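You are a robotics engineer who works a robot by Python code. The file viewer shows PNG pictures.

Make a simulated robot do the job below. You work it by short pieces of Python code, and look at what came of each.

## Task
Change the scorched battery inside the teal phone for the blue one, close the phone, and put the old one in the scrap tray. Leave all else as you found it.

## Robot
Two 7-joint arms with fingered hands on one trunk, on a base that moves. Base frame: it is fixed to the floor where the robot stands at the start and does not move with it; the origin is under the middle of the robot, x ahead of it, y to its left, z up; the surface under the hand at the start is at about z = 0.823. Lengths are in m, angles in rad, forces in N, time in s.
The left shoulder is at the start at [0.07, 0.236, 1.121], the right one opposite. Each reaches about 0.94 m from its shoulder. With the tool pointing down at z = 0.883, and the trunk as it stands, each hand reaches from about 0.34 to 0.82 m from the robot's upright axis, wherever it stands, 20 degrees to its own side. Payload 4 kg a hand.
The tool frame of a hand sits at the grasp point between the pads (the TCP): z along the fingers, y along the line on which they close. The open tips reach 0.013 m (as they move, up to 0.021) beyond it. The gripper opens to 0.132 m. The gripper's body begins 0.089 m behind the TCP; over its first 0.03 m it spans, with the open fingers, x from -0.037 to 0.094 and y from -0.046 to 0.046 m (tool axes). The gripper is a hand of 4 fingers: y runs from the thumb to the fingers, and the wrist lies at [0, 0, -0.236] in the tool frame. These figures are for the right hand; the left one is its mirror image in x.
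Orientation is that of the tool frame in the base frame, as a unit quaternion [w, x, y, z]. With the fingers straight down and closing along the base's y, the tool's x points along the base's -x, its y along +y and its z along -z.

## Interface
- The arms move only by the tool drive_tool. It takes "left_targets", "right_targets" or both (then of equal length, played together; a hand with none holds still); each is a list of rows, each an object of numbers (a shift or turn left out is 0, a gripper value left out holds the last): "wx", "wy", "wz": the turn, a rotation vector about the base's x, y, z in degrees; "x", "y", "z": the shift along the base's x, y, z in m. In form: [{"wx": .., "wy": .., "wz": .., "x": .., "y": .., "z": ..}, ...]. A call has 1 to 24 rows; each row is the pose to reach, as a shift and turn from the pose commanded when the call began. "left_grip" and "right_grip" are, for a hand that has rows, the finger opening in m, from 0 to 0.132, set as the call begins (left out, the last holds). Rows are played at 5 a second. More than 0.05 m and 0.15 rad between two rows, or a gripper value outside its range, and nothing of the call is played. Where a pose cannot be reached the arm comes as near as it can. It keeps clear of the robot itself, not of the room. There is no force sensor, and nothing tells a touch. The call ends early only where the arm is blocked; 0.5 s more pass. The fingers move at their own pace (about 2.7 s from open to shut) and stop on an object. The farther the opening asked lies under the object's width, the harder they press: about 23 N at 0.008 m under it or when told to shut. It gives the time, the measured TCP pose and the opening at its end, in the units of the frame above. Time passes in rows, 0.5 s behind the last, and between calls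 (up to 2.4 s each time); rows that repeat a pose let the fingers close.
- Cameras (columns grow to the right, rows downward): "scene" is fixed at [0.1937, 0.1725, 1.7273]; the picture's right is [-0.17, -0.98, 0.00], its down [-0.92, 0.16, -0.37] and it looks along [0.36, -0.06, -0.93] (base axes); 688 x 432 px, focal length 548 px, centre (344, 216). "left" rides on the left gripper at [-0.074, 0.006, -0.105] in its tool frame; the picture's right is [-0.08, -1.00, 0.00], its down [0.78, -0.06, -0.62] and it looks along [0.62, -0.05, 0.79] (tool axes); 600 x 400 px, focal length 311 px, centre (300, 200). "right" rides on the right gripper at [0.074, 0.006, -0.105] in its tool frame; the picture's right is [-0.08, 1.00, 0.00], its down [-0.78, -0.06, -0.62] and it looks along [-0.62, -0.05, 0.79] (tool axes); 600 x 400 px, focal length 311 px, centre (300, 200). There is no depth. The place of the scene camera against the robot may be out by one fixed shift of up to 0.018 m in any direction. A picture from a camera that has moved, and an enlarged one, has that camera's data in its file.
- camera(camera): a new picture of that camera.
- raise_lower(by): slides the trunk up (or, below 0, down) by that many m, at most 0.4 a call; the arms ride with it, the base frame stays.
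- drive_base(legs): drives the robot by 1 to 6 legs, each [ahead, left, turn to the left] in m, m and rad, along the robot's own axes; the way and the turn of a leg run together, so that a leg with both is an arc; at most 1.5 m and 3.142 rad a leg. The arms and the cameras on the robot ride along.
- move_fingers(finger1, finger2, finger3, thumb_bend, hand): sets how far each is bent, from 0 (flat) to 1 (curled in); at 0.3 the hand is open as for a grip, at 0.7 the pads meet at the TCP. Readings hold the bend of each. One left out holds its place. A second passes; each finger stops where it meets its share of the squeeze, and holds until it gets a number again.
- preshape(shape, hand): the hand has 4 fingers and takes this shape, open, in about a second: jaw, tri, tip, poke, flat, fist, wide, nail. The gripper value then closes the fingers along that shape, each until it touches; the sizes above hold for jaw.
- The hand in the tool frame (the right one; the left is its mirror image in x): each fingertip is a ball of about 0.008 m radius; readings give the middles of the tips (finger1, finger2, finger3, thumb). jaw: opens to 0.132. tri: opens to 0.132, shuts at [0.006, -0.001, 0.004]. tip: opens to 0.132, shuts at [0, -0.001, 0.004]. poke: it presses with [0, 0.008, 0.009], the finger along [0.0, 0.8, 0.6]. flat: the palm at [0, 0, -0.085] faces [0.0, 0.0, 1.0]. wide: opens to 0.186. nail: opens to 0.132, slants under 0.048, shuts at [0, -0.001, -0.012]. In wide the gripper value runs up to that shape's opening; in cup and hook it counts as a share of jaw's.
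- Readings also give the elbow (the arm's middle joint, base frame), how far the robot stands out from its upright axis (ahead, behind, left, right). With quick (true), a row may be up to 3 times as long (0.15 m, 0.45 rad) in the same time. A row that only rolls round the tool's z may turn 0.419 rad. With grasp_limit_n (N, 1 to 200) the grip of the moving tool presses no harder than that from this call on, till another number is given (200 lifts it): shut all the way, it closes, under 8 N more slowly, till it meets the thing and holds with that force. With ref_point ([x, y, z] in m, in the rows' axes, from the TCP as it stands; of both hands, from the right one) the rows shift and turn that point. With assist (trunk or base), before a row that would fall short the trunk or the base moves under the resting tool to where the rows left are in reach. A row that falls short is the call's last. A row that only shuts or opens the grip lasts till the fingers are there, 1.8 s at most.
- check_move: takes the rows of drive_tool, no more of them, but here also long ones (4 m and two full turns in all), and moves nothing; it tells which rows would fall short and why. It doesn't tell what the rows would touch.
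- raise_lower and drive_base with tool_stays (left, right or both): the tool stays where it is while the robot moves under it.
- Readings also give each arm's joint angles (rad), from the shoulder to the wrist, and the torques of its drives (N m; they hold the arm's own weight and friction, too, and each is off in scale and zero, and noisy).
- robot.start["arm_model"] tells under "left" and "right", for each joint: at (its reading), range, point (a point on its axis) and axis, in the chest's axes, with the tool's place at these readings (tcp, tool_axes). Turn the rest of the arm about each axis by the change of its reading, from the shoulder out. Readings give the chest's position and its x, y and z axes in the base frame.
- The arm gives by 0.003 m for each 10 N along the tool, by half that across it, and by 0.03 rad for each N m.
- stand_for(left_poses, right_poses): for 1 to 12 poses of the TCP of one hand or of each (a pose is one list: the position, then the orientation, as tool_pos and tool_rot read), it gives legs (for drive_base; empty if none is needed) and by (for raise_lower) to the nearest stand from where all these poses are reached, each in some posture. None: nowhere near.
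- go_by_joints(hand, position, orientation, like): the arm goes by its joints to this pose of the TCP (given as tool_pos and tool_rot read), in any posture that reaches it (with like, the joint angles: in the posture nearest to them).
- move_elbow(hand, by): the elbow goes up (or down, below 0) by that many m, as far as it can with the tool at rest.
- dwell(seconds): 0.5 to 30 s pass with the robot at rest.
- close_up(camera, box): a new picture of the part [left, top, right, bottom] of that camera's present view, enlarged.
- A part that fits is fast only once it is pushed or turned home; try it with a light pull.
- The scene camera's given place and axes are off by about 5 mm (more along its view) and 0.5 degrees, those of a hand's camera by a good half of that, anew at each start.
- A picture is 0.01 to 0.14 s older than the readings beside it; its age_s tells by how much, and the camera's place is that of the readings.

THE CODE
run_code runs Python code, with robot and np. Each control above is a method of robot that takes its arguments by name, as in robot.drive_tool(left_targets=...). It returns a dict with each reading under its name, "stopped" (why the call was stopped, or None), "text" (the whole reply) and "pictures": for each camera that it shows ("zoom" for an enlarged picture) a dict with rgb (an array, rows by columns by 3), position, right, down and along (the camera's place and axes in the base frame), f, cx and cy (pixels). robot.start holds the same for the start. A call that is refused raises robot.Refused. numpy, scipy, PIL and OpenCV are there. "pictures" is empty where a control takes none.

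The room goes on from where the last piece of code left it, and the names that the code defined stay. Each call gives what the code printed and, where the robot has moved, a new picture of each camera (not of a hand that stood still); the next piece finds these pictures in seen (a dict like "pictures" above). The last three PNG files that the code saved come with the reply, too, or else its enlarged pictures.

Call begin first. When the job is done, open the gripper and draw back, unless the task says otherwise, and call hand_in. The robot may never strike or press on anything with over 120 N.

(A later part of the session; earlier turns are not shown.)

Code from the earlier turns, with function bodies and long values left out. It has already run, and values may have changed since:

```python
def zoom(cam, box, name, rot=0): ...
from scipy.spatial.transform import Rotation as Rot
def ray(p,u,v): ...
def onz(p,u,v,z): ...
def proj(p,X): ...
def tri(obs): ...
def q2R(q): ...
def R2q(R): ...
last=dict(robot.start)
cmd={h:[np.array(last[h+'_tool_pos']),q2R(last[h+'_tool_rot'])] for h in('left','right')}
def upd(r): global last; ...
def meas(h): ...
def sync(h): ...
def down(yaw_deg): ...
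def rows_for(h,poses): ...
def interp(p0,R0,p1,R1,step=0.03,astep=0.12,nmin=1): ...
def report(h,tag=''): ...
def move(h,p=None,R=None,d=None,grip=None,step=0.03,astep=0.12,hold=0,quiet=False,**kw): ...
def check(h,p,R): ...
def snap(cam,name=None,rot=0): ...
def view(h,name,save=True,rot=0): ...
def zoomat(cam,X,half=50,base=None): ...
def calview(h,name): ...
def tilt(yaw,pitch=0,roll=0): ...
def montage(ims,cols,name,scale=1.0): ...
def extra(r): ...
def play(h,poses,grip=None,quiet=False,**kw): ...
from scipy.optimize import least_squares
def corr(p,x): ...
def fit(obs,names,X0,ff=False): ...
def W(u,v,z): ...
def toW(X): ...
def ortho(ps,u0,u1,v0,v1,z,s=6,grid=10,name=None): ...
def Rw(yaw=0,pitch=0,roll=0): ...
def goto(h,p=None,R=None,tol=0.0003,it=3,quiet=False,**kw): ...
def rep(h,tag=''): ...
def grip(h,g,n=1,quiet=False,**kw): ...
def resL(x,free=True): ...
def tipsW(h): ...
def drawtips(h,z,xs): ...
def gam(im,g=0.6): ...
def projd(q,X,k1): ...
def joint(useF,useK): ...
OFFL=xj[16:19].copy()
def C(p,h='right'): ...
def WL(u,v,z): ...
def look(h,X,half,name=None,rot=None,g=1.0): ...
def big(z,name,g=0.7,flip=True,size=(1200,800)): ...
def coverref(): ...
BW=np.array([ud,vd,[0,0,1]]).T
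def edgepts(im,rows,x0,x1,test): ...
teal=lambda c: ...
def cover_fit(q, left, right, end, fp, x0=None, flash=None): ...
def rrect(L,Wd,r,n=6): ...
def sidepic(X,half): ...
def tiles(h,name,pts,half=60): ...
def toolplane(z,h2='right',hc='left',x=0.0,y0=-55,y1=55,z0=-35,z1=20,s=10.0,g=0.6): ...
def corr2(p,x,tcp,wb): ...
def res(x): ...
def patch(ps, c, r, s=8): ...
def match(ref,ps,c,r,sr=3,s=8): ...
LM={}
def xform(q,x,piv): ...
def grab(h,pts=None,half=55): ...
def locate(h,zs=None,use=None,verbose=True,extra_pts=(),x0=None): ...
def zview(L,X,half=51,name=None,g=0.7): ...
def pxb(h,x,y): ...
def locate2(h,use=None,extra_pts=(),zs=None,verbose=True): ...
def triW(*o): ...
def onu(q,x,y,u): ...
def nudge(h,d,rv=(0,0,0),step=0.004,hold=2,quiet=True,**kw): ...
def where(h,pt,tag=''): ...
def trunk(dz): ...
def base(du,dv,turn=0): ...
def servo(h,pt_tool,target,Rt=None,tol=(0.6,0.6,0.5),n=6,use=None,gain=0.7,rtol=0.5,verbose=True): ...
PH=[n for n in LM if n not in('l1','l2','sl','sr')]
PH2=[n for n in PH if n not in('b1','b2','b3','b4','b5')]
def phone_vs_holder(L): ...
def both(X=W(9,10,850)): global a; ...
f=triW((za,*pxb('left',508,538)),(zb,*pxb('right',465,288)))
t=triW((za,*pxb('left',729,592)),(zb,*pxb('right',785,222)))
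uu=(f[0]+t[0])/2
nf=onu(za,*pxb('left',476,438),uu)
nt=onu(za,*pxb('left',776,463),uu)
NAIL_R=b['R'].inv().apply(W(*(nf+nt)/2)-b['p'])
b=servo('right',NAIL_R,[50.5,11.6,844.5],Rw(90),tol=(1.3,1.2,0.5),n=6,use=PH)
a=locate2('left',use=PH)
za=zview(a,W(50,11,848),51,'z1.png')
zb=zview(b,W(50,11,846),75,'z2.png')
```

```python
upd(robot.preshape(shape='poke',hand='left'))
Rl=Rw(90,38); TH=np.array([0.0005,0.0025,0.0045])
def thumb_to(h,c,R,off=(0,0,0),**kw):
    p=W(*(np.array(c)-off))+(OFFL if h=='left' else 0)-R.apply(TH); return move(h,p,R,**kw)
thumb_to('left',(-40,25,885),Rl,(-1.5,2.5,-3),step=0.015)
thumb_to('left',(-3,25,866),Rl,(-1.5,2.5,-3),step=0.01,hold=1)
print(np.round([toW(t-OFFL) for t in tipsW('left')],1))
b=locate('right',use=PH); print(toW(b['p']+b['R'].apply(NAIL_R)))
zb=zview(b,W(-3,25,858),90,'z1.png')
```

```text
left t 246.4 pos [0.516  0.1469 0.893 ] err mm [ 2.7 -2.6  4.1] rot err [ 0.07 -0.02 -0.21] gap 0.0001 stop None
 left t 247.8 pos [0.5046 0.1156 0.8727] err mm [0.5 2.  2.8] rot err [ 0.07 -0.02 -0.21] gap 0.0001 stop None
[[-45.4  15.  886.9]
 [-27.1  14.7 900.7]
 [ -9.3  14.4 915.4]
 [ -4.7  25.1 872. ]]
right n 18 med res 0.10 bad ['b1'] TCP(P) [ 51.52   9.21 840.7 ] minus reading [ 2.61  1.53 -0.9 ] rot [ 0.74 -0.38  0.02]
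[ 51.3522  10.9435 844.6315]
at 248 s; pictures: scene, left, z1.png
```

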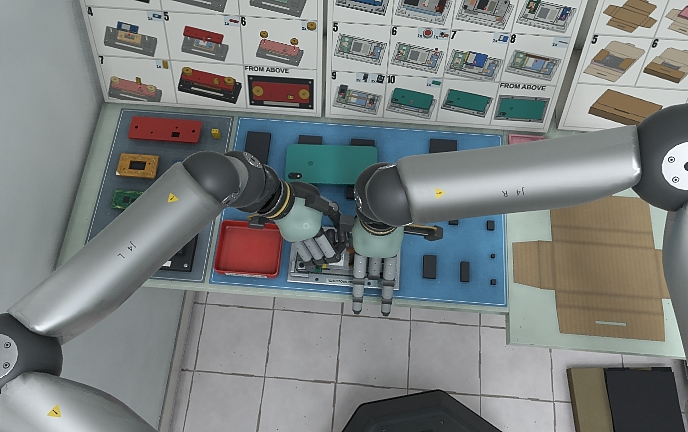

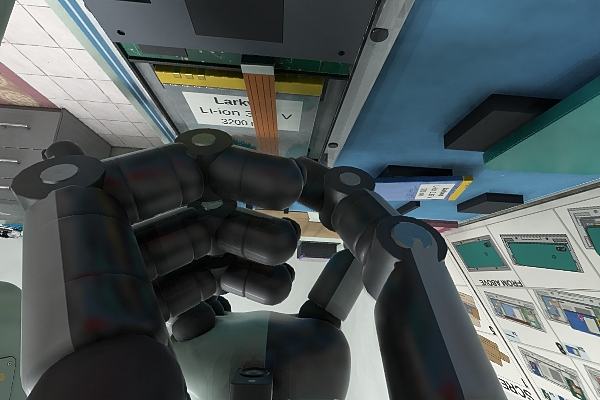

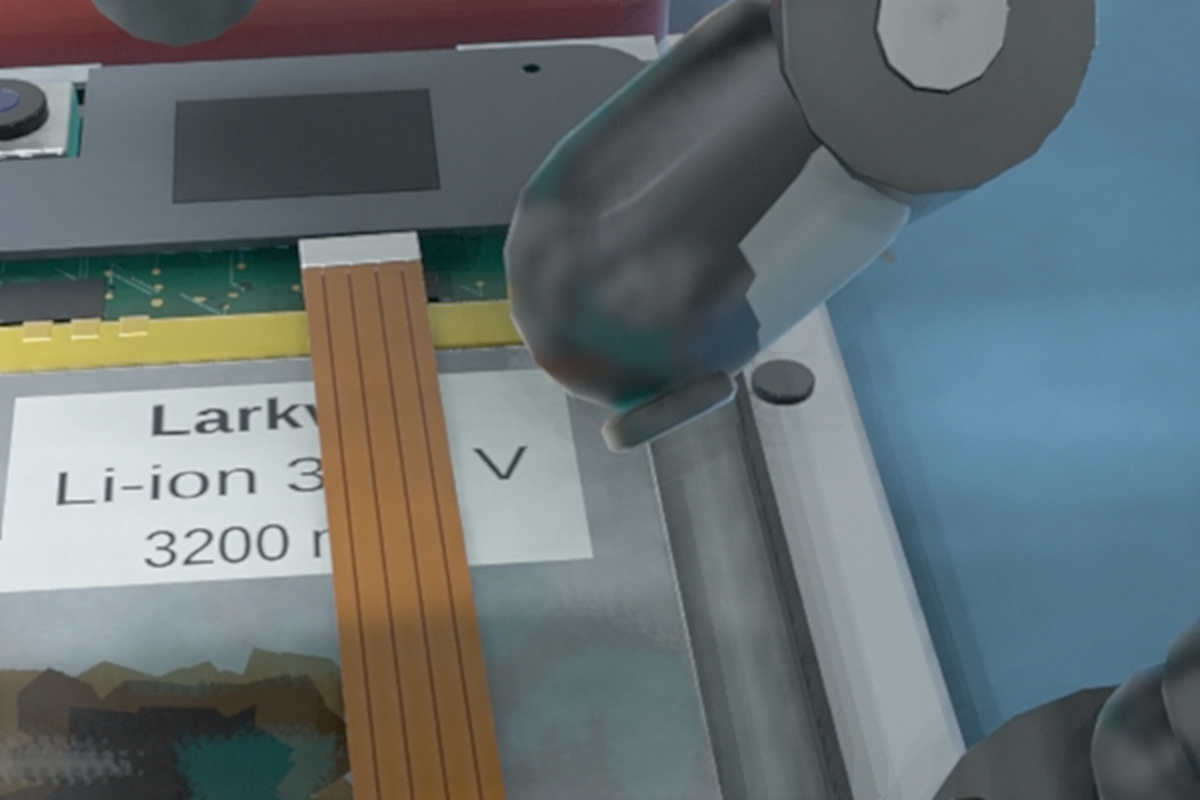

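```python
c=onu(zb,*pxb('right',635,285),-5); print(c)
nudge('left',[0,24.5-c[1],857-c[2]],step=0.004,hold=1)
print(np.round(toW(tipsW('left')[3]-OFFL),1),np.round(toW(cmd['left'][0]),1),last['left_joint torques'])
b=locate('right',use=PH2); z1=zview(b,W(-3,25,852),70)
nudge('left',[0,0,-4],step=0.002,hold=1)
print(np.round(toW(tipsW('left')[3]-OFFL),1),np.round(toW(cmd['left'][0]),1),last['left_joint torques'],last['left_fingertips'][3])
b=locate('right',use=PH2); z2=zview(b,W(-3,25,852),70)
montage([gam(z['rgb'],.7)[::-1,::-1] for z in(z1,z2)],2,'z1.png')
```

```text
[ -5.    27.51 865.65]
[ -2.3  21.4 862.4] [ -3.1  21.8 861.3] [18.67, -0.89, 8.81, -1.45, 0.97, 0.5, 0.32]
right n 7 med res 0.07 bad [] TCP(P) [ 51.12   9.38 841.53] minus reading [ 2.31  1.72 -0.07] rot [ 0.98  1.72 -0.28]
[ -2.7  22.4 860.8] [ -3.1  21.8 857.3] [16.8, -0.69, 7.14, -1.67, 0.34, 0.4, 0.21] [-0.0003, -0.0001, 0.0036]
right n 13 med res 0.08 bad [] TCP(P) [ 51.66   9.12 841.05] minus reading [ 2.63  1.51 -0.65] rot [ 0.73 -0.42  0.02]
at 250 s; pictures: scene, left, z1.png
```

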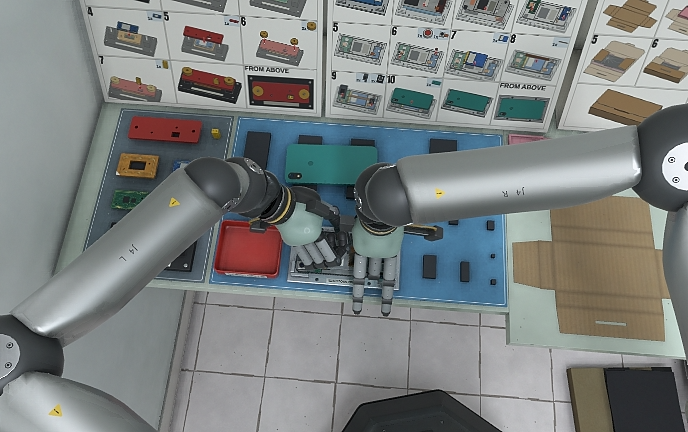

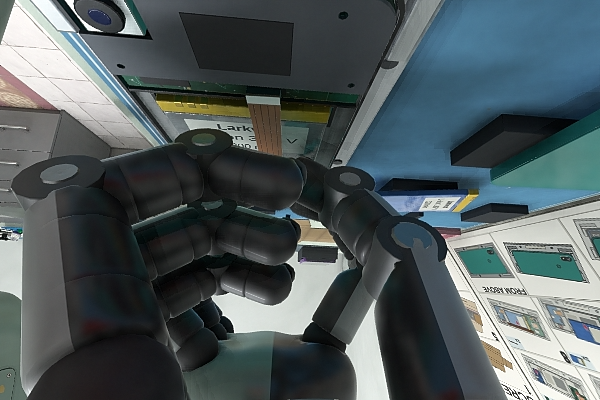

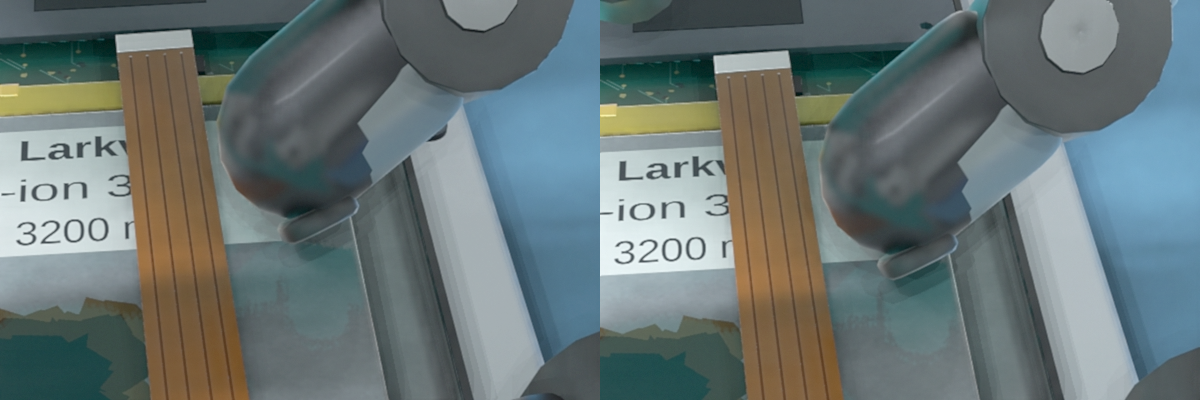

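```python
XL={'right':b['x'].copy(),'left':None}
def locate(h,zs=None,use=None,verbose=True,extra_pts=(),x0=None,keep=True):
    if zs is None: zs=grab(h,[W(*l['c']) for n,l in LM.items() if use is None or n in use]+list(extra_pts),60)
    qs0=[C(z,h) for z in zs]; piv=qs0[0]['position'].copy()
    x=x0.copy() if x0 is not None else (XL[h].copy() if XL[h] is not None else np.zeros(6))
    xp=x.copy()
    for it,(sr,thr) in enumerate(((4,0.75),(2,0.7),(1.2,0.7))):
        qs=[xform(q,x,piv) for q in qs0]; ob=[]; sh=[]
        for n,l in LM.items():
            if use is not None and n not in use: continue
            m=match(l['ref'],qs,l['c'],l['r'],sr)
            if m is None or m[1]<thr: continue
            ob.append((n,W(*l['c']),proj(qs[0],W(l['c'][0]+m[0][0],l['c'][1]+m[0][1],l['c'][2])))); sh.append(m[0])
        def res(x):
            q=xform(qs0[0],x,piv)
            return np.concatenate([(proj(q,X)-uv)/q['f']*((X-piv)@q['along'])*1000 for n,X,uv in ob]+[(x-xp)[:3]/0.004*0.1,(x-xp)[3:]/0.012*0.1])
        if it==0 and len(ob)>3:
            best=None
            for k in range(len(ob)):
                x1=x.copy(); x1[:3]-=BW@np.array([*sh[k],0])/1000
                s=least_squares(res,x1,x_scale=0.001,loss='cauchy',f_scale=0.2,max_nfev=15)
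                if best is None or s.cost<best.cost: best=s
                if k>=4: break
            s=best
        else: s=least_squares(res,x,x_scale=0.001,loss='cauchy',f_scale=0.15)
        x=s.x
    qs=[xform(q,x,piv) for q in qs0]
    p,R=zs[0]['tool']; p=p-(OFFL if h=='left' else 0); Rb=Rot.from_rotvec(x[3:]); pt=piv+Rb.apply(p-piv)+x[:3]; Rt=Rb*R
    e=np.linalg.norm(s.fun[:-6].reshape(-1,2),axis=1); good=int((e<0.3).sum())
    if good>=8 and keep and np.degrees(np.abs(x[3:])).max()<1.6: XL[h]=x.copy()
    if verbose or good<6: print(h,'n',len(ob),'good',good,'TCP(P)',np.round(toW(pt),2),'minus reading',np.round(toW(pt)-toW(p),2),'rot',np.round(np.degrees(BW.T@x[3:]),2))
    return dict(qs=qs,p=pt,R=Rt,x=x,piv=piv,zs=zs,h=h,good=good)
nudge('left',[0,0,-3],step=0.0015,hold=1); print(np.round(toW(tipsW('left')[3]-OFFL),1),last['left_joint torques'])
grip('right',0.0,6,grasp_limit_n=10)
ims=[]
def rstate():
    global b
    b=locate('right',use=PH2); print(toW(b['p']+b['R'].apply(NAIL_R)),last['right_finger_gap'],last['right_joint torques'])
    ims.append(gam(zview(b,W(52,11,846),70)['rgb'],.7)[::-1,::-1]); ims.append(gam(zview(b,W(-25,11,846),60)['rgb'],.7)[::-1,::-1])
rstate()
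nudge('right',[0,0,3],step=0.0015,hold=1); rstate()
montage(ims,2,'z1.png')
```

```text
[ -2.7  22.4 861.5] [14.88, -1.83, 5.1, -1.12, -0.26, 0.2, 0.17]
right ask 0.0 gap 0.0025 bend [0.13, 0.75, 0.13, 0.9] tips [[0.0232, 0.0912, -0.0028], [0.0004, 0.0083, -0.0115], [-0.0229, 0.0907, -0.0032], [-0.0001, -0.0113, -0.0133]]
right n 13 good 13 TCP(P) [ 52.01   9.36 840.89] minus reading [ 1.6   1.09 -1.61] rot [ 0.76 -0.47 -0.13]
[ 51.8382  11.0862 844.8259] 0.0025 [20.79, 5.2, 5.88, -3.86, -0.37, -0.42, -0.1]
right n 13 good 12 TCP(P) [ 51.99  10.03 844.37] minus reading [ 3.    0.67 -1.13] rot [ 0.8  -0.52 -0.2 ]
[ 51.8172  11.7524 848.2979] 0.0 [21.04, 4.64, 6.75, -3.08, -0.16, 0.08, -0.07]
at 254 s; pictures: scene, right, z1.png
```

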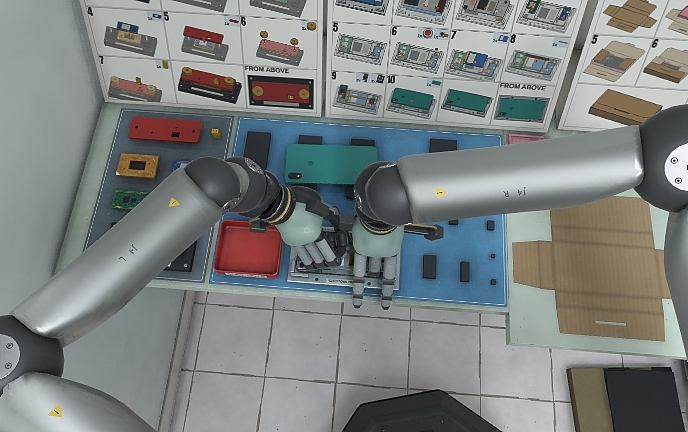

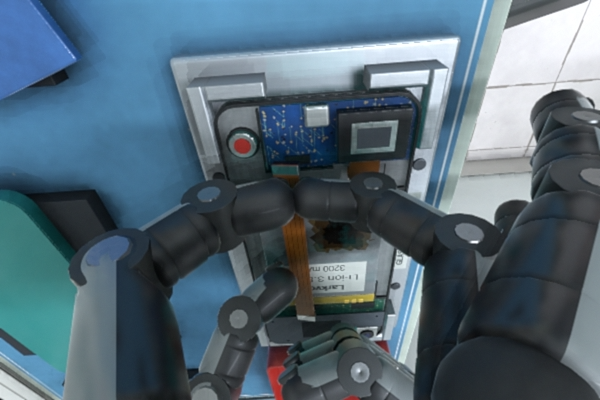

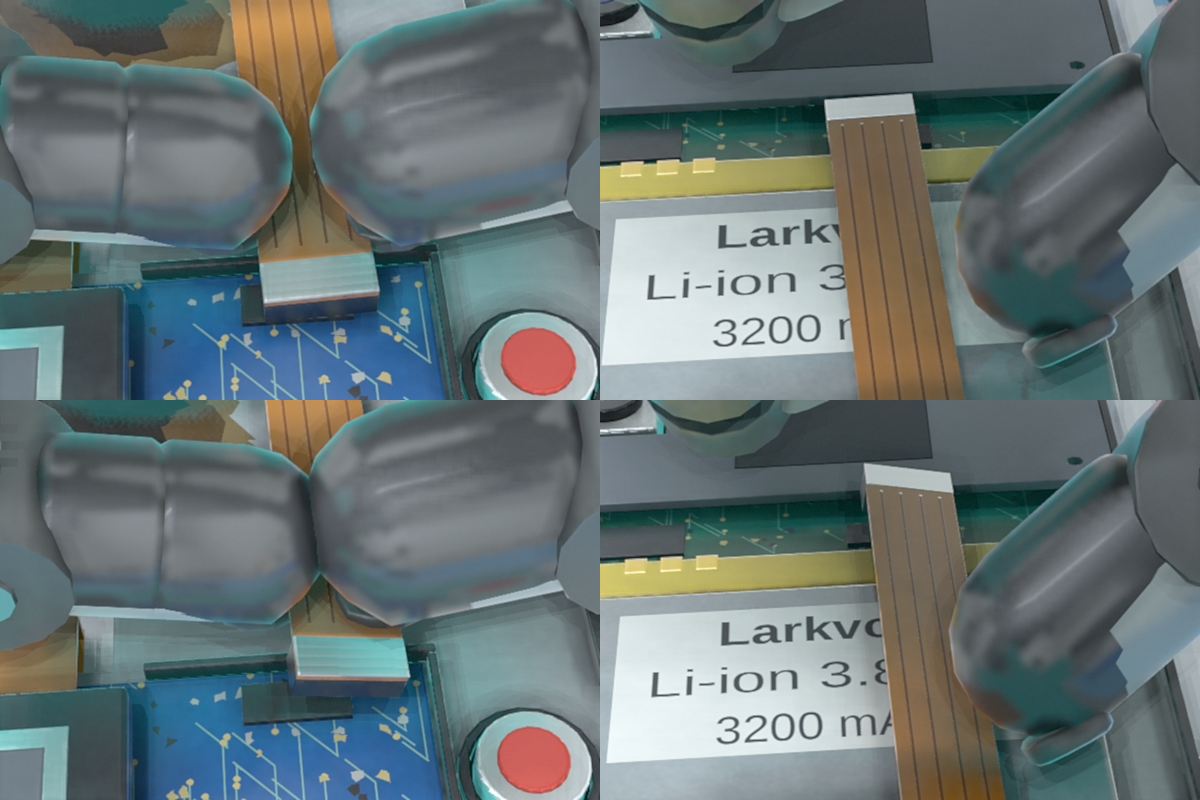

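```python
nudge('left',[0,0,9],step=0.003,hold=0)
nudge('left',[-15,4,15],step=0.008,hold=0)
move('left',WL(-75,12,890),Rw(90,35),hold=1,step=0.02)
upd(robot.preshape(shape='jaw',hand='left'))
a=locate2('left',use=PH2); b=locate('right',use=PH2)
za=zview(a,W(40,11,850),51,'z1.png'); zb=zview(b,W(50,11,846),75,'z2.png'); zview(a,W(-30,11,848),70,'z3.png')
print(last['right_finger_gap'],last['right_fingertips'])
```

```text
left t 257.0 pos [0.5094 0.1848 0.8879] err mm [ 0.5 -0.2  0.2] rot err [-0.11 -0.14  0.04] gap 0.0001 stop None
left n 8 good 8 TCP(P) [-79.71  13.15 887.87] minus reading [-4.24  0.96 -2.53] rot [ 1.15 -0.74 -0.35]
right n 15 good 15 TCP(P) [ 51.97  10.14 844.11] minus reading [ 3.02  0.59 -1.09] rot [ 0.76 -0.52 -0.19]
0.0 [[0.023, 0.0896, -0.0036], [0.0004, 0.0041, -0.0108], [-0.0229, 0.0907, -0.0032], [-0.0003, -0.0093, -0.0127]]
at 258 s; pictures: scene, left, z1.png, z2.png, z3.png
```

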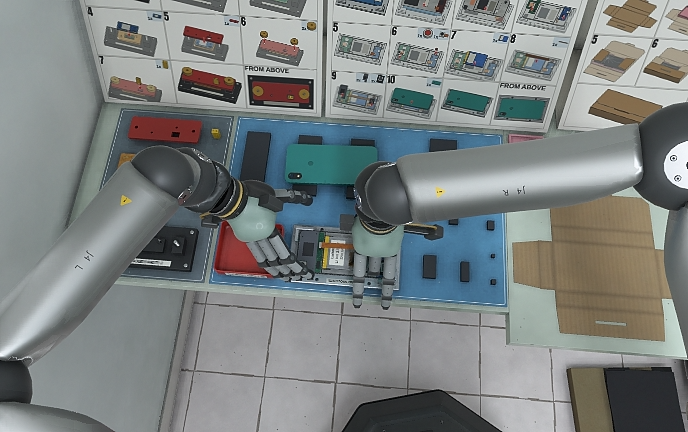

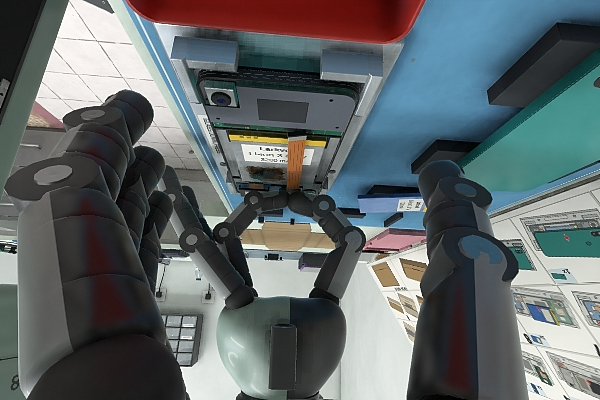

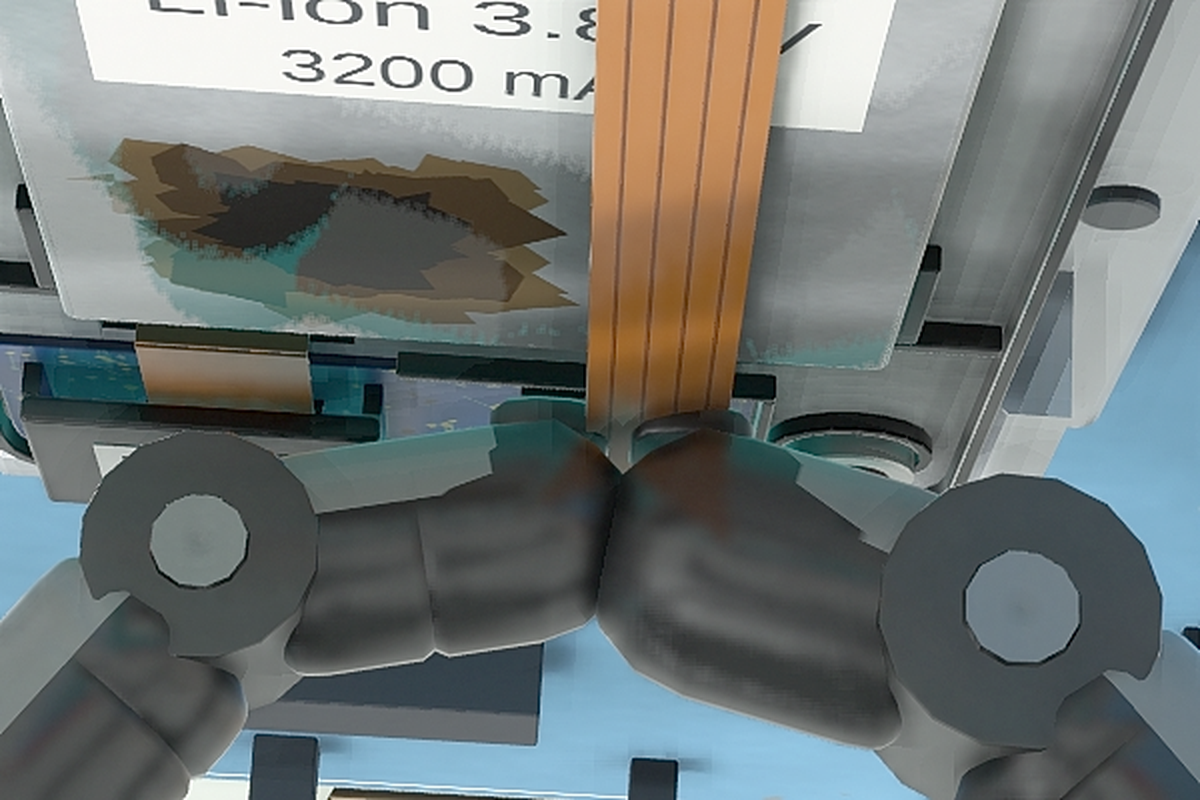

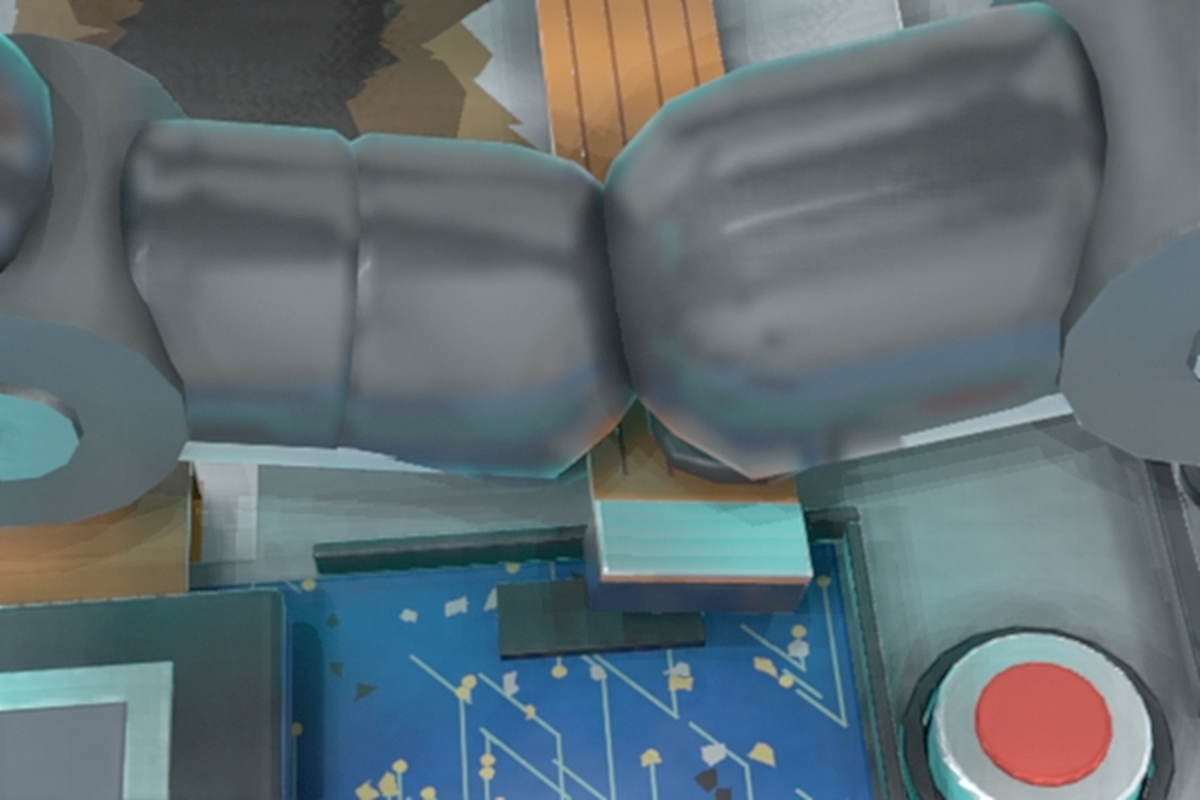

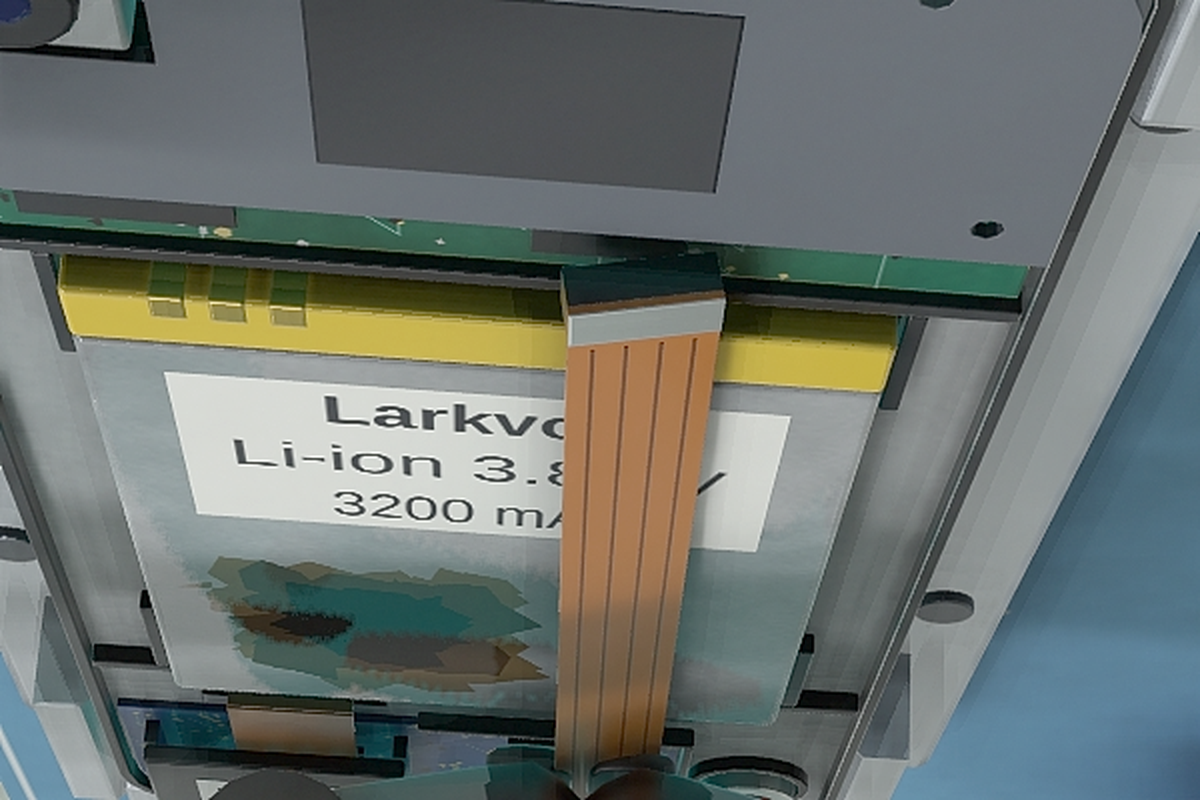

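```python
nudge('right',[0,0.5,-1.8],step=0.001,hold=1)
b=locate('right',use=PH2); print(toW(b['p']+b['R'].apply(NAIL_R)))
ims=[]
for g in (0.004,0.008,0.02):
    grip('right',g,2); ims.append(gam(zview(a,W(20,11,850),60)['rgb'],.7))
nudge('right',[0,0,10],step=0.004,hold=0)
ims.append(gam(zview(a,W(20,11,850),60)['rgb'],.7))
montage(ims,2,'z1.png')
move('right',W(20,10,875),Rw(90),step=0.015,hold=1)
b=locate('right',use=PH2,extra_pts=[W(-43,14,846),W(61,14,846),W(9,14,846)])
ortho(b['qs'],-55,75,-5,35,846.2,s=9,grid=5,name='z2.png');
```

```text
right n 15 good 15 TCP(P) [ 49.27   9.23 843.64] minus reading [ 2.79  2.16 -0.26] rot [ 0.73 -0.49 -0.18]
[ 49.1022  10.9573 847.5726]
right ask 0.004 gap 0.0053 bend [0.01, 0.73, 0.01, 0.89] tips [[0.0227, 0.1016, -0.0119], [0.0001, 0.0104, -0.012], [-0.0236, 0.1029, -0.0131], [-0.0002, -0.011, -0.0124]]
right ask 0.008 gap 0.0086 bend [0.01, 0.72, 0.01, 0.89] tips [[0.0227, 0.1016, -0.0119], [0.0006, 0.0131, -0.011], [-0.0236, 0.1029, -0.0131], [0.0, -0.014, -0.0125]]
right ask 0.02 gap 0.0211 bend [0.01, 0.69, 0.01, 0.53] tips [[0.0227, 0.1016, -0.0119], [-0.0002, 0.0191, -0.0117], [-0.0236, 0.1029, -0.0131], [-0.0001, -0.0206, -0.0133]]
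 right t 263.4 pos [0.4836 0.0946 0.8765] err mm [-0.5 -0.3  1.5] rot err [0.06 0.48 0.18] gap 0.0206 stop None
right n 14 good 14 TCP(P) [ 21.91  10.36 876.12] minus reading [ 1.46  0.74 -0.38] rot [ 0.84 -0.49 -0.16]
at 263 s; pictures: scene, right, z1.png, z2.png
```

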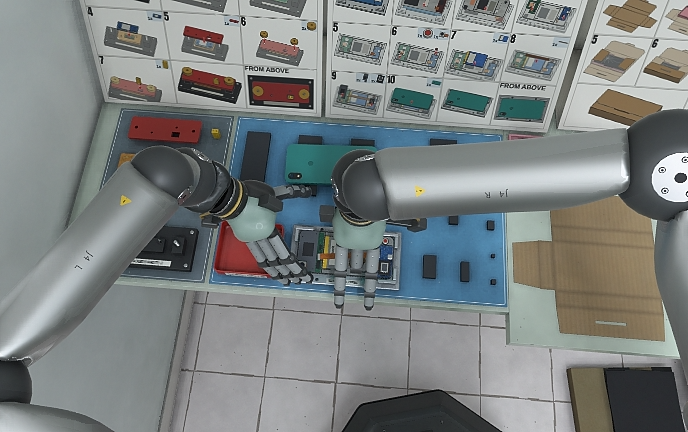

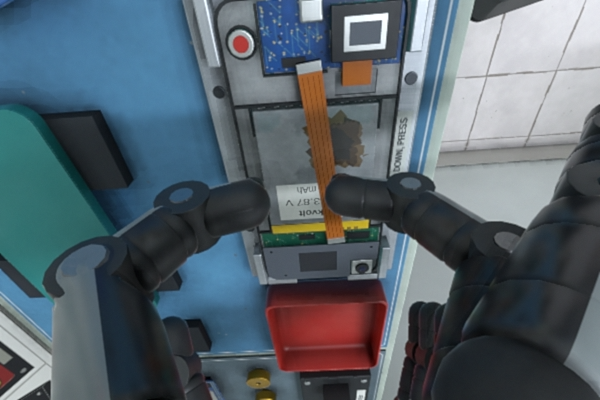

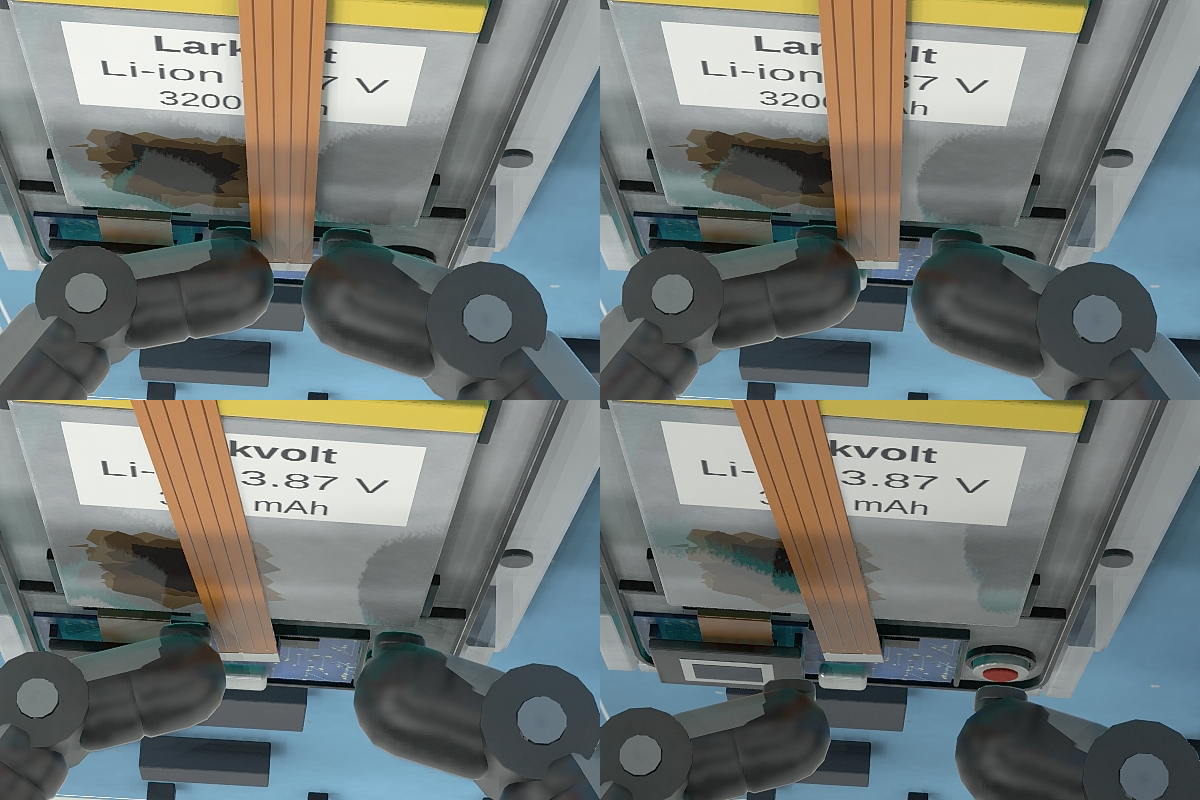

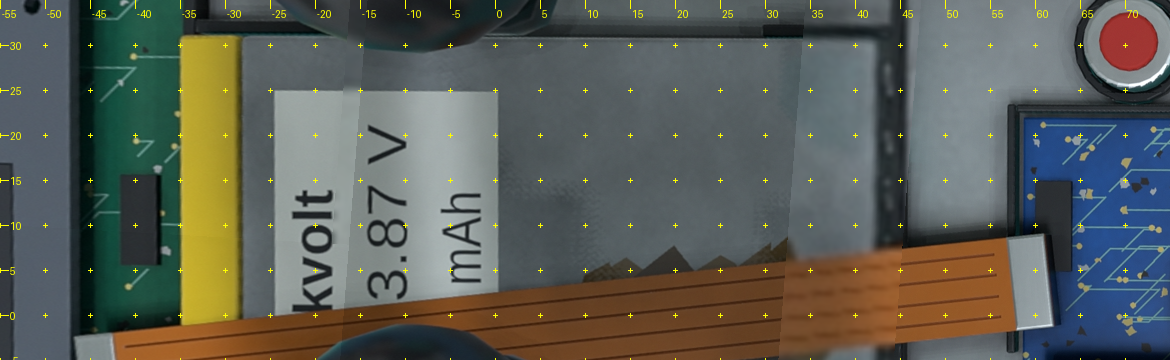

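```python
b=locate('right',use=PH2,extra_pts=[W(-43,-7,846),W(61,4,846),W(9,-2,846)])
ortho(b['qs'],-55,75,-20,20,846.2,s=9,grid=5,name='z2.png')
sockets=[zview(b,W(-43,10,843),51),zview(b,W(61,10,843),51)]
grip('right',0.015,2)
move('left',WL(-100,0,890),Rw(90,35),hold=0)
b=servo('right',NAIL_R,[7.5,-1.8,856],Rw(96),tol=(1.2,1.2,1.5),n=4,use=PH2)
b=servo('right',NAIL_R,[7.5,-1.8,849],Rw(96),tol=(1.0,1.2,1.0),n=4,use=PH2)
b=servo('right',NAIL_R,[7.5,-1.8,846.0],Rw(96),tol=(1.2,1.2,0.5),n=5,use=PH2)
a=locate2('left',use=PH2); za=zview(a,W(8,-2,848),51,'z1.png')
```

```text
right n 14 good 14 TCP(P) [ 21.91  10.35 876.12] minus reading [ 1.46  0.74 -0.38] rot [ 0.85 -0.49 -0.16]
right ask 0.015 gap 0.0152 bend [0.05, 0.71, 0.05, 0.55] tips [[0.0233, 0.0985, -0.0082], [0.0009, 0.0154, -0.0117], [-0.0221, 0.0978, -0.0077], [0.0003, -0.0175, -0.0115]]
 left t 265.4 pos [0.5053 0.2121 0.8885] err mm [ 1.8 -0.1  0.8] rot err [ 0.14 -0.27 -0.01] gap 0.1322 stop None
 servo [ 22.16  10.93 879.18] rot err [-0.34  0.55  5.99] cmd [ 20.  10. 875.]
 servo [  6.87  -1.6  855.75] rot err [-0.34  0.52  2.07] cmd [  6.2  -1.8 852.7]
 servo [  6.34  -0.58 854.62] rot err [-0.31 -0.02  0.5 ] cmd [  6.2  -1.8 852.7]
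 servo [  6.74   0.84 857.05] rot err [-0.69  0.05 -0.02] cmd [  7.1  -2.7 853.7]
 servo [  7.06  -1.88 856.1 ] rot err [ 0.37  0.04 -0.13] cmd [  7.6  -4.5 853. ]
 servo [  7.05  -1.88 856.08] rot err [ 0.37  0.03 -0.12] cmd [  7.6  -4.5 853. ]
 servo [  9.82  -3.8  849.44] rot err [ 0.19  0.09 -0.09] cmd [  7.6  -4.5 846.8]
 servo [  7.49  -2.75 847.13] rot err [ 0.32  0.08 -0.04] cmd [  6.   -3.1 846.8]
 servo [  7.96  -0.63 849.13] rot err [ 0.28  0.03 -0.1 ] cmd [  6.   -2.5 848.1]
 servo [  7.96  -0.62 849.14] rot err [ 0.28  0.03 -0.1 ] cmd [  6.   -2.5 848.1]
 servo [ 10.43  -0.98 846.56] rot err [ 0.32  0.06 -0.18] cmd [  6.   -3.3 845.8]
 servo [  5.49  -1.95 848.21] rot err [ 0.08 -0.04 -0.07] cmd [  3.9  -3.9 845.5]
 servo [  7.01  -1.13 846.52] rot err [ 0.07 -0.01 -0.06] cmd [  5.3  -3.9 843.9]
 servo [  8.55  -0.88 847.08] rot err [-0.05 -0.02  0.05] cmd [  5.3  -3.9 843.5]
 servo [  5.77  -2.89 845.57] rot err [-0.   -0.03  0.12] cmd [  4.6  -4.5 842.8]
left n 11 good 10 TCP(P) [-105.93    0.43  888.59] minus reading [-5.68 -0.07 -2.11] rot [ 1.16 -0.71 -0.42]
at 274 s; pictures: scene, right, left, z2.png, z1.png
```

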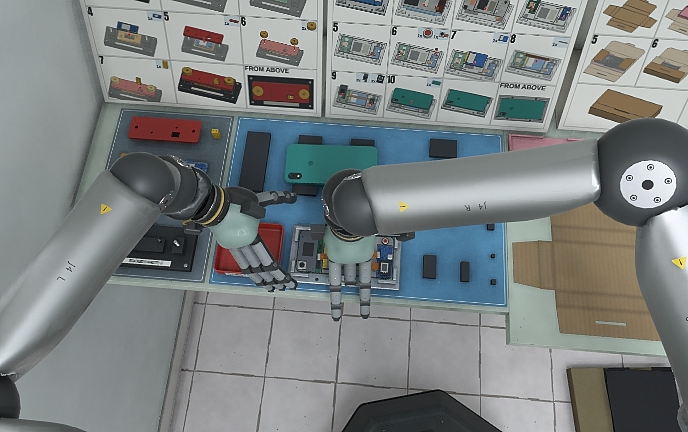

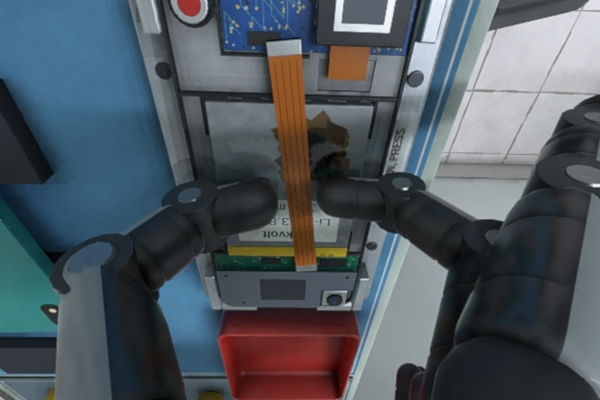

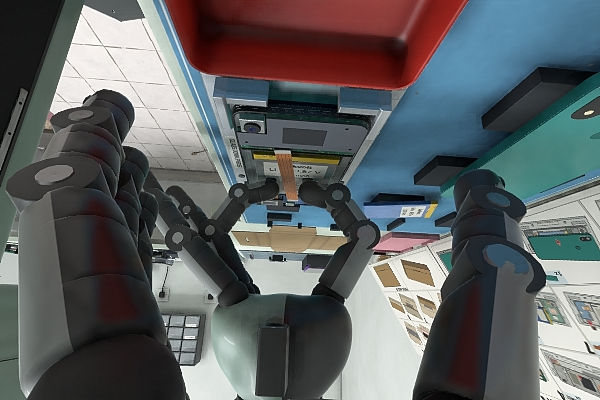

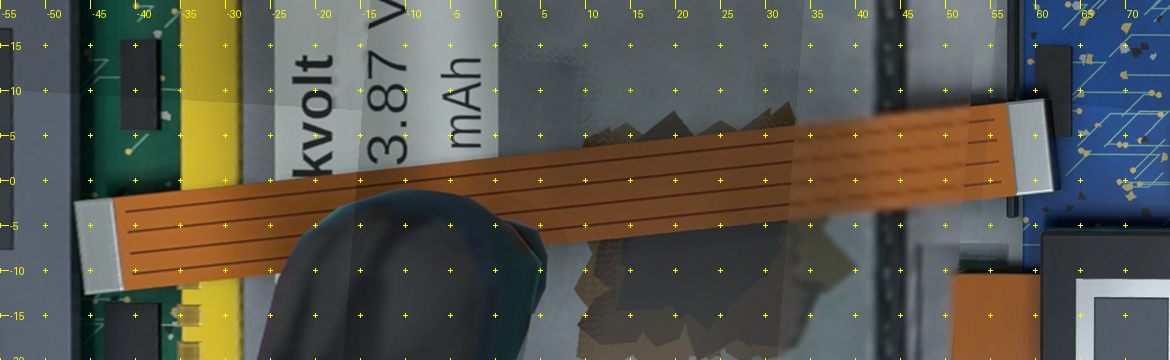

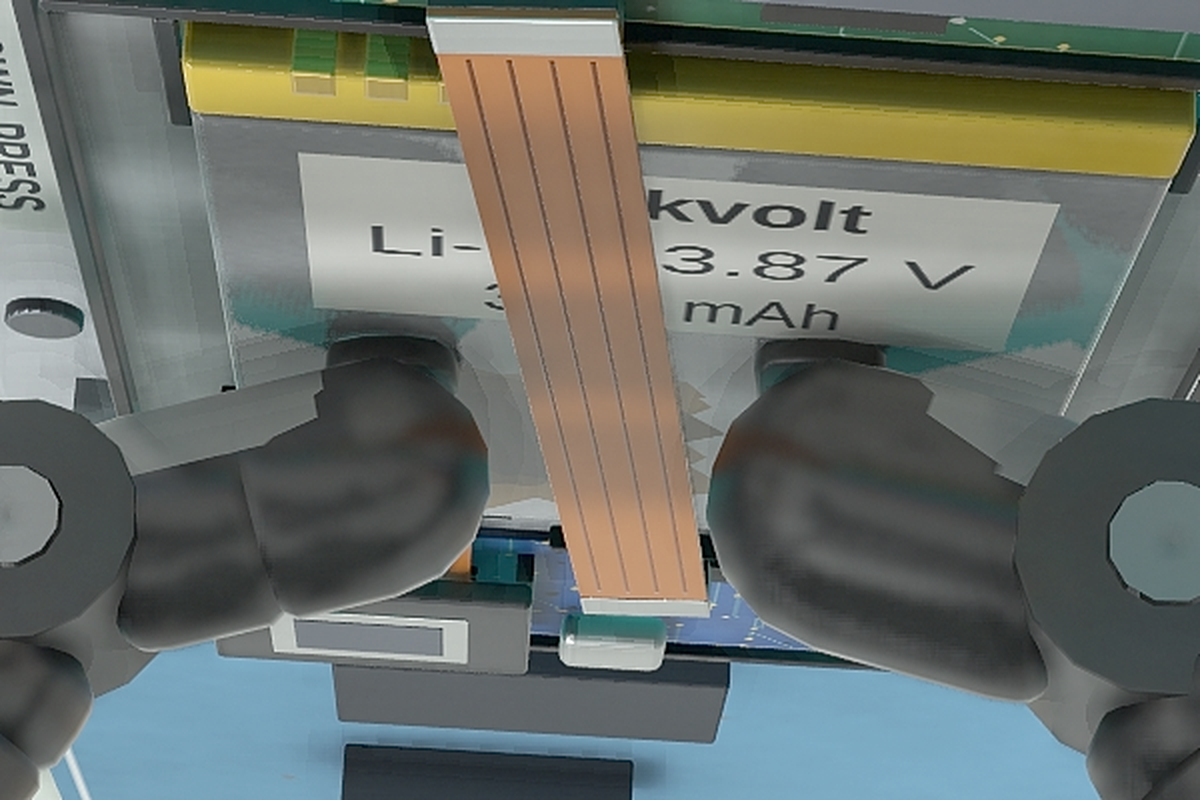

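```python
grip('right',0.0,8,grasp_limit_n=5)
ims=[]
def rs():
    global b
    b=locate('right',use=PH2,verbose=False); print(toW(b['p']+b['R'].apply(NAIL_R)),np.round(np.degrees(BW.T@b['x'][3:]),2),last['right_finger_gap'])
    ims.append(gam(zview(a,W(-5,-2,850),60)['rgb'],.7)); ims.append(b['zs'][0]['rgb'])
rs()
nudge('right',[0,0,6],step=0.002,hold=1); rs()
upd(robot.dwell(seconds=4)); rs()
montage(ims,2,'z1.png')
```

```text
right ask 0.0 gap 0.0049 bend [0.2, 0.74, 0.2, 0.9] tips [[0.0224, 0.0853, -0.0004], [0.0001, 0.0103, -0.0114], [-0.0235, 0.0843, 0.0008], [0.0006, -0.0127, -0.013]]
[  5.1871  -0.8929 847.0014] [ 0.73 -0.5  -0.2 ] 0.0049
[  5.4372  -3.0226 850.221 ] [ 0.7  -0.45 -0.14] 0.0038
[  5.3357  -3.1809 850.5828] [ 0.73 -0.42 -0.15] 0.0038
at 281 s; pictures: scene, right, z1.png
```

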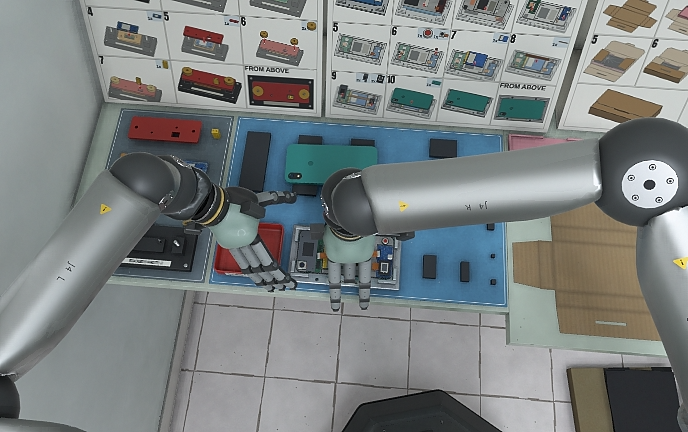

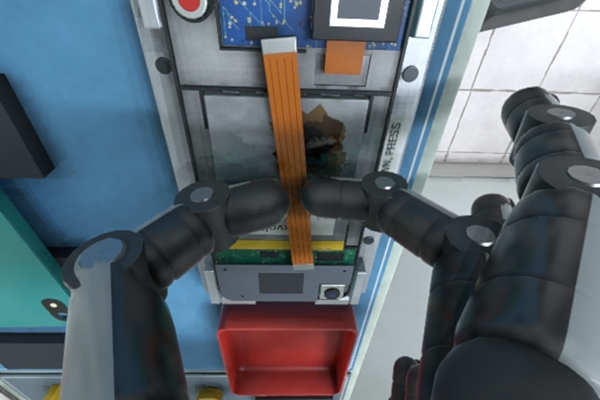

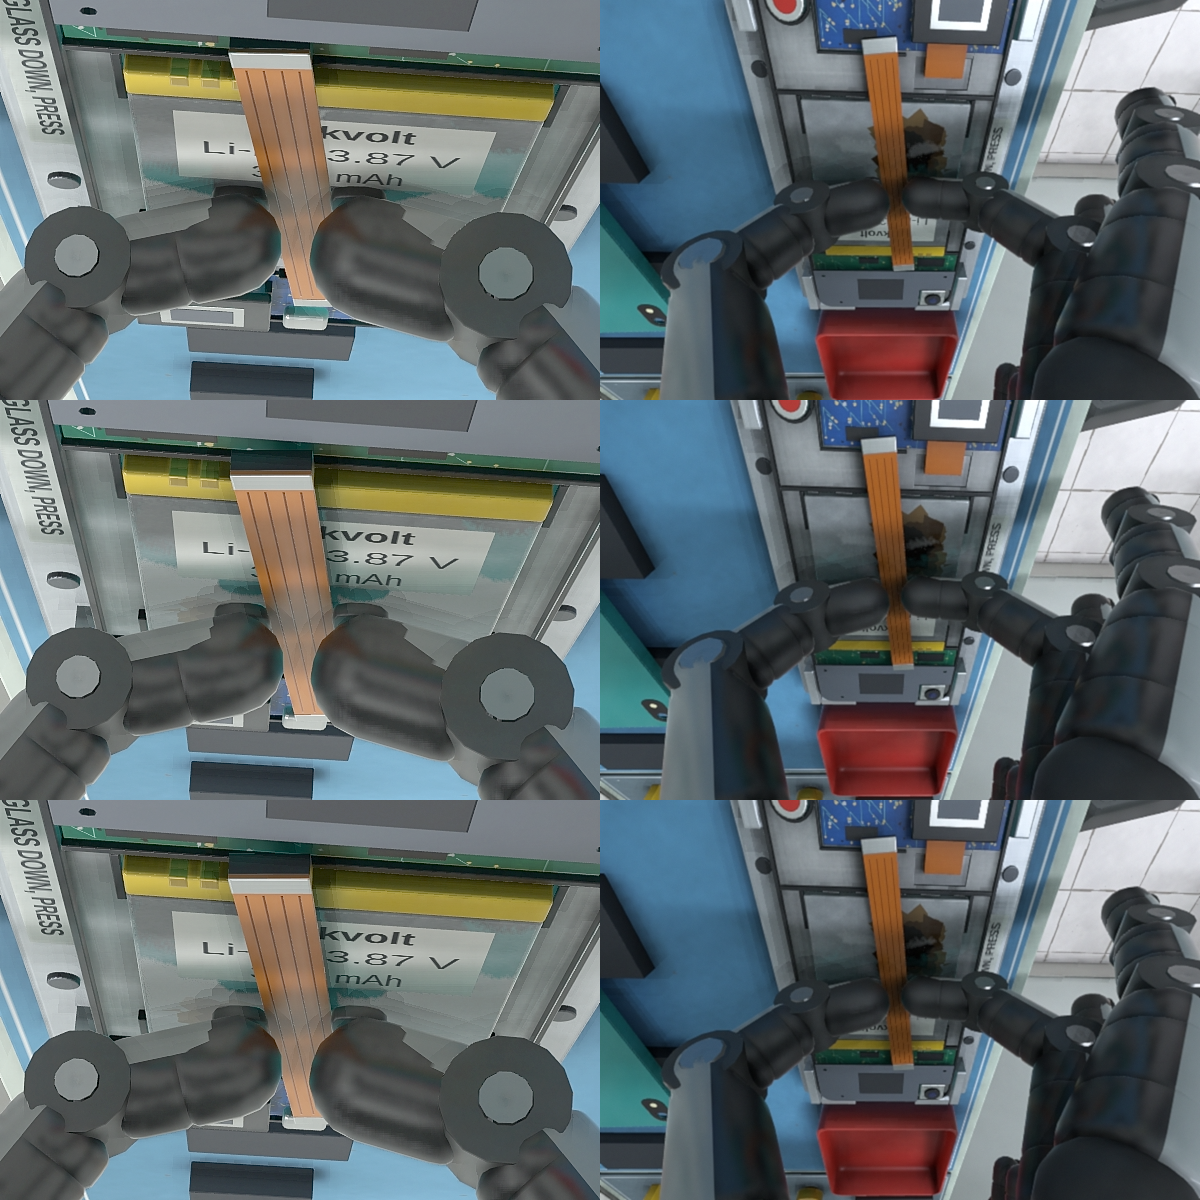

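```python
nudge('right',[0,0,18],step=0.005,hold=0)
move('left',WL(-165,120,900),Rw(90,30),step=0.03)
move('right',W(-25,172,866),Rw(90),step=0.012,astep=0.02,hold=1); print(last['right_finger_gap'])
move('right',W(-25,172,850),Rw(90),step=0.005,hold=1)
def asis(h):
    b0=snap(h); b0['tool']=meas(h); q=C(b0,h); piv=q['position'].copy(); x=XL[h]
    p,R=meas(h); p=p-(OFFL if h=='left' else 0); Rb=Rot.from_rotvec(x[3:])
    return dict(h=h,qs=[xform(q,x,piv)],x=x,piv=piv,zs=[b0],p=piv+Rb.apply(p-piv)+x[:3],R=Rb*R)
A=asis('left'); B=asis('right')
za=zview(A,W(-55,172,845),70,'z1.png')
ortho(B['qs'],-130,70,110,230,839,s=5,name='z2.png');
```

```text
left t 283.8 pos [0.6349 0.247  0.8986] err mm [-0.9  1.5  0.9] rot err [ 0.07 -0.12 -0.55] gap 0.1322 stop None
NOTE: right hand out of reach, approached as far as the arm can: row 13 (row 13: the arm would meet the robot's body; short by 0.009 m and 0.0 rad)
STOP right t 287.2 pos [0.6197 0.1008 0.8634] err mm [-32.5   2.3  -2.6] rot err [0.04 0.32 1.23] gap 0.0038 stop None
Traceback (most recent call last):
  File "code64", line 3, in <module>
    move('right',W(-25,172,866),Rw(90),step=0.012,astep=0.02,hold=1); print(last['right_finger_gap'])
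    ~~~~^^^^^^^^^^^^^^^^^^^^^^^^^^^^^^^^^^^^^^^^^^^^^^^^^^^^^^^^^^^^
  File "code4", line 45, in move
    return play(h,poses,grip,quiet,**kw)
  File "code10", line 19, in play
    report(h,'STOP'); sync(h); raise RuntimeError('stopped: '+str(r['stopped'])+ex)
                               ^^^^^^^^^^^^^^^^^^^^^^^^^^^^^^^^^^^^^^^^^^^^^^^^^^^^
RuntimeError: stopped: Noneright hand out of reach, approached as far as the arm can: row 13 (row 13: the arm would meet the robot's body; short by 0.009 m and 0.0 rad)
at 287 s; pictures: scene, right, left
```

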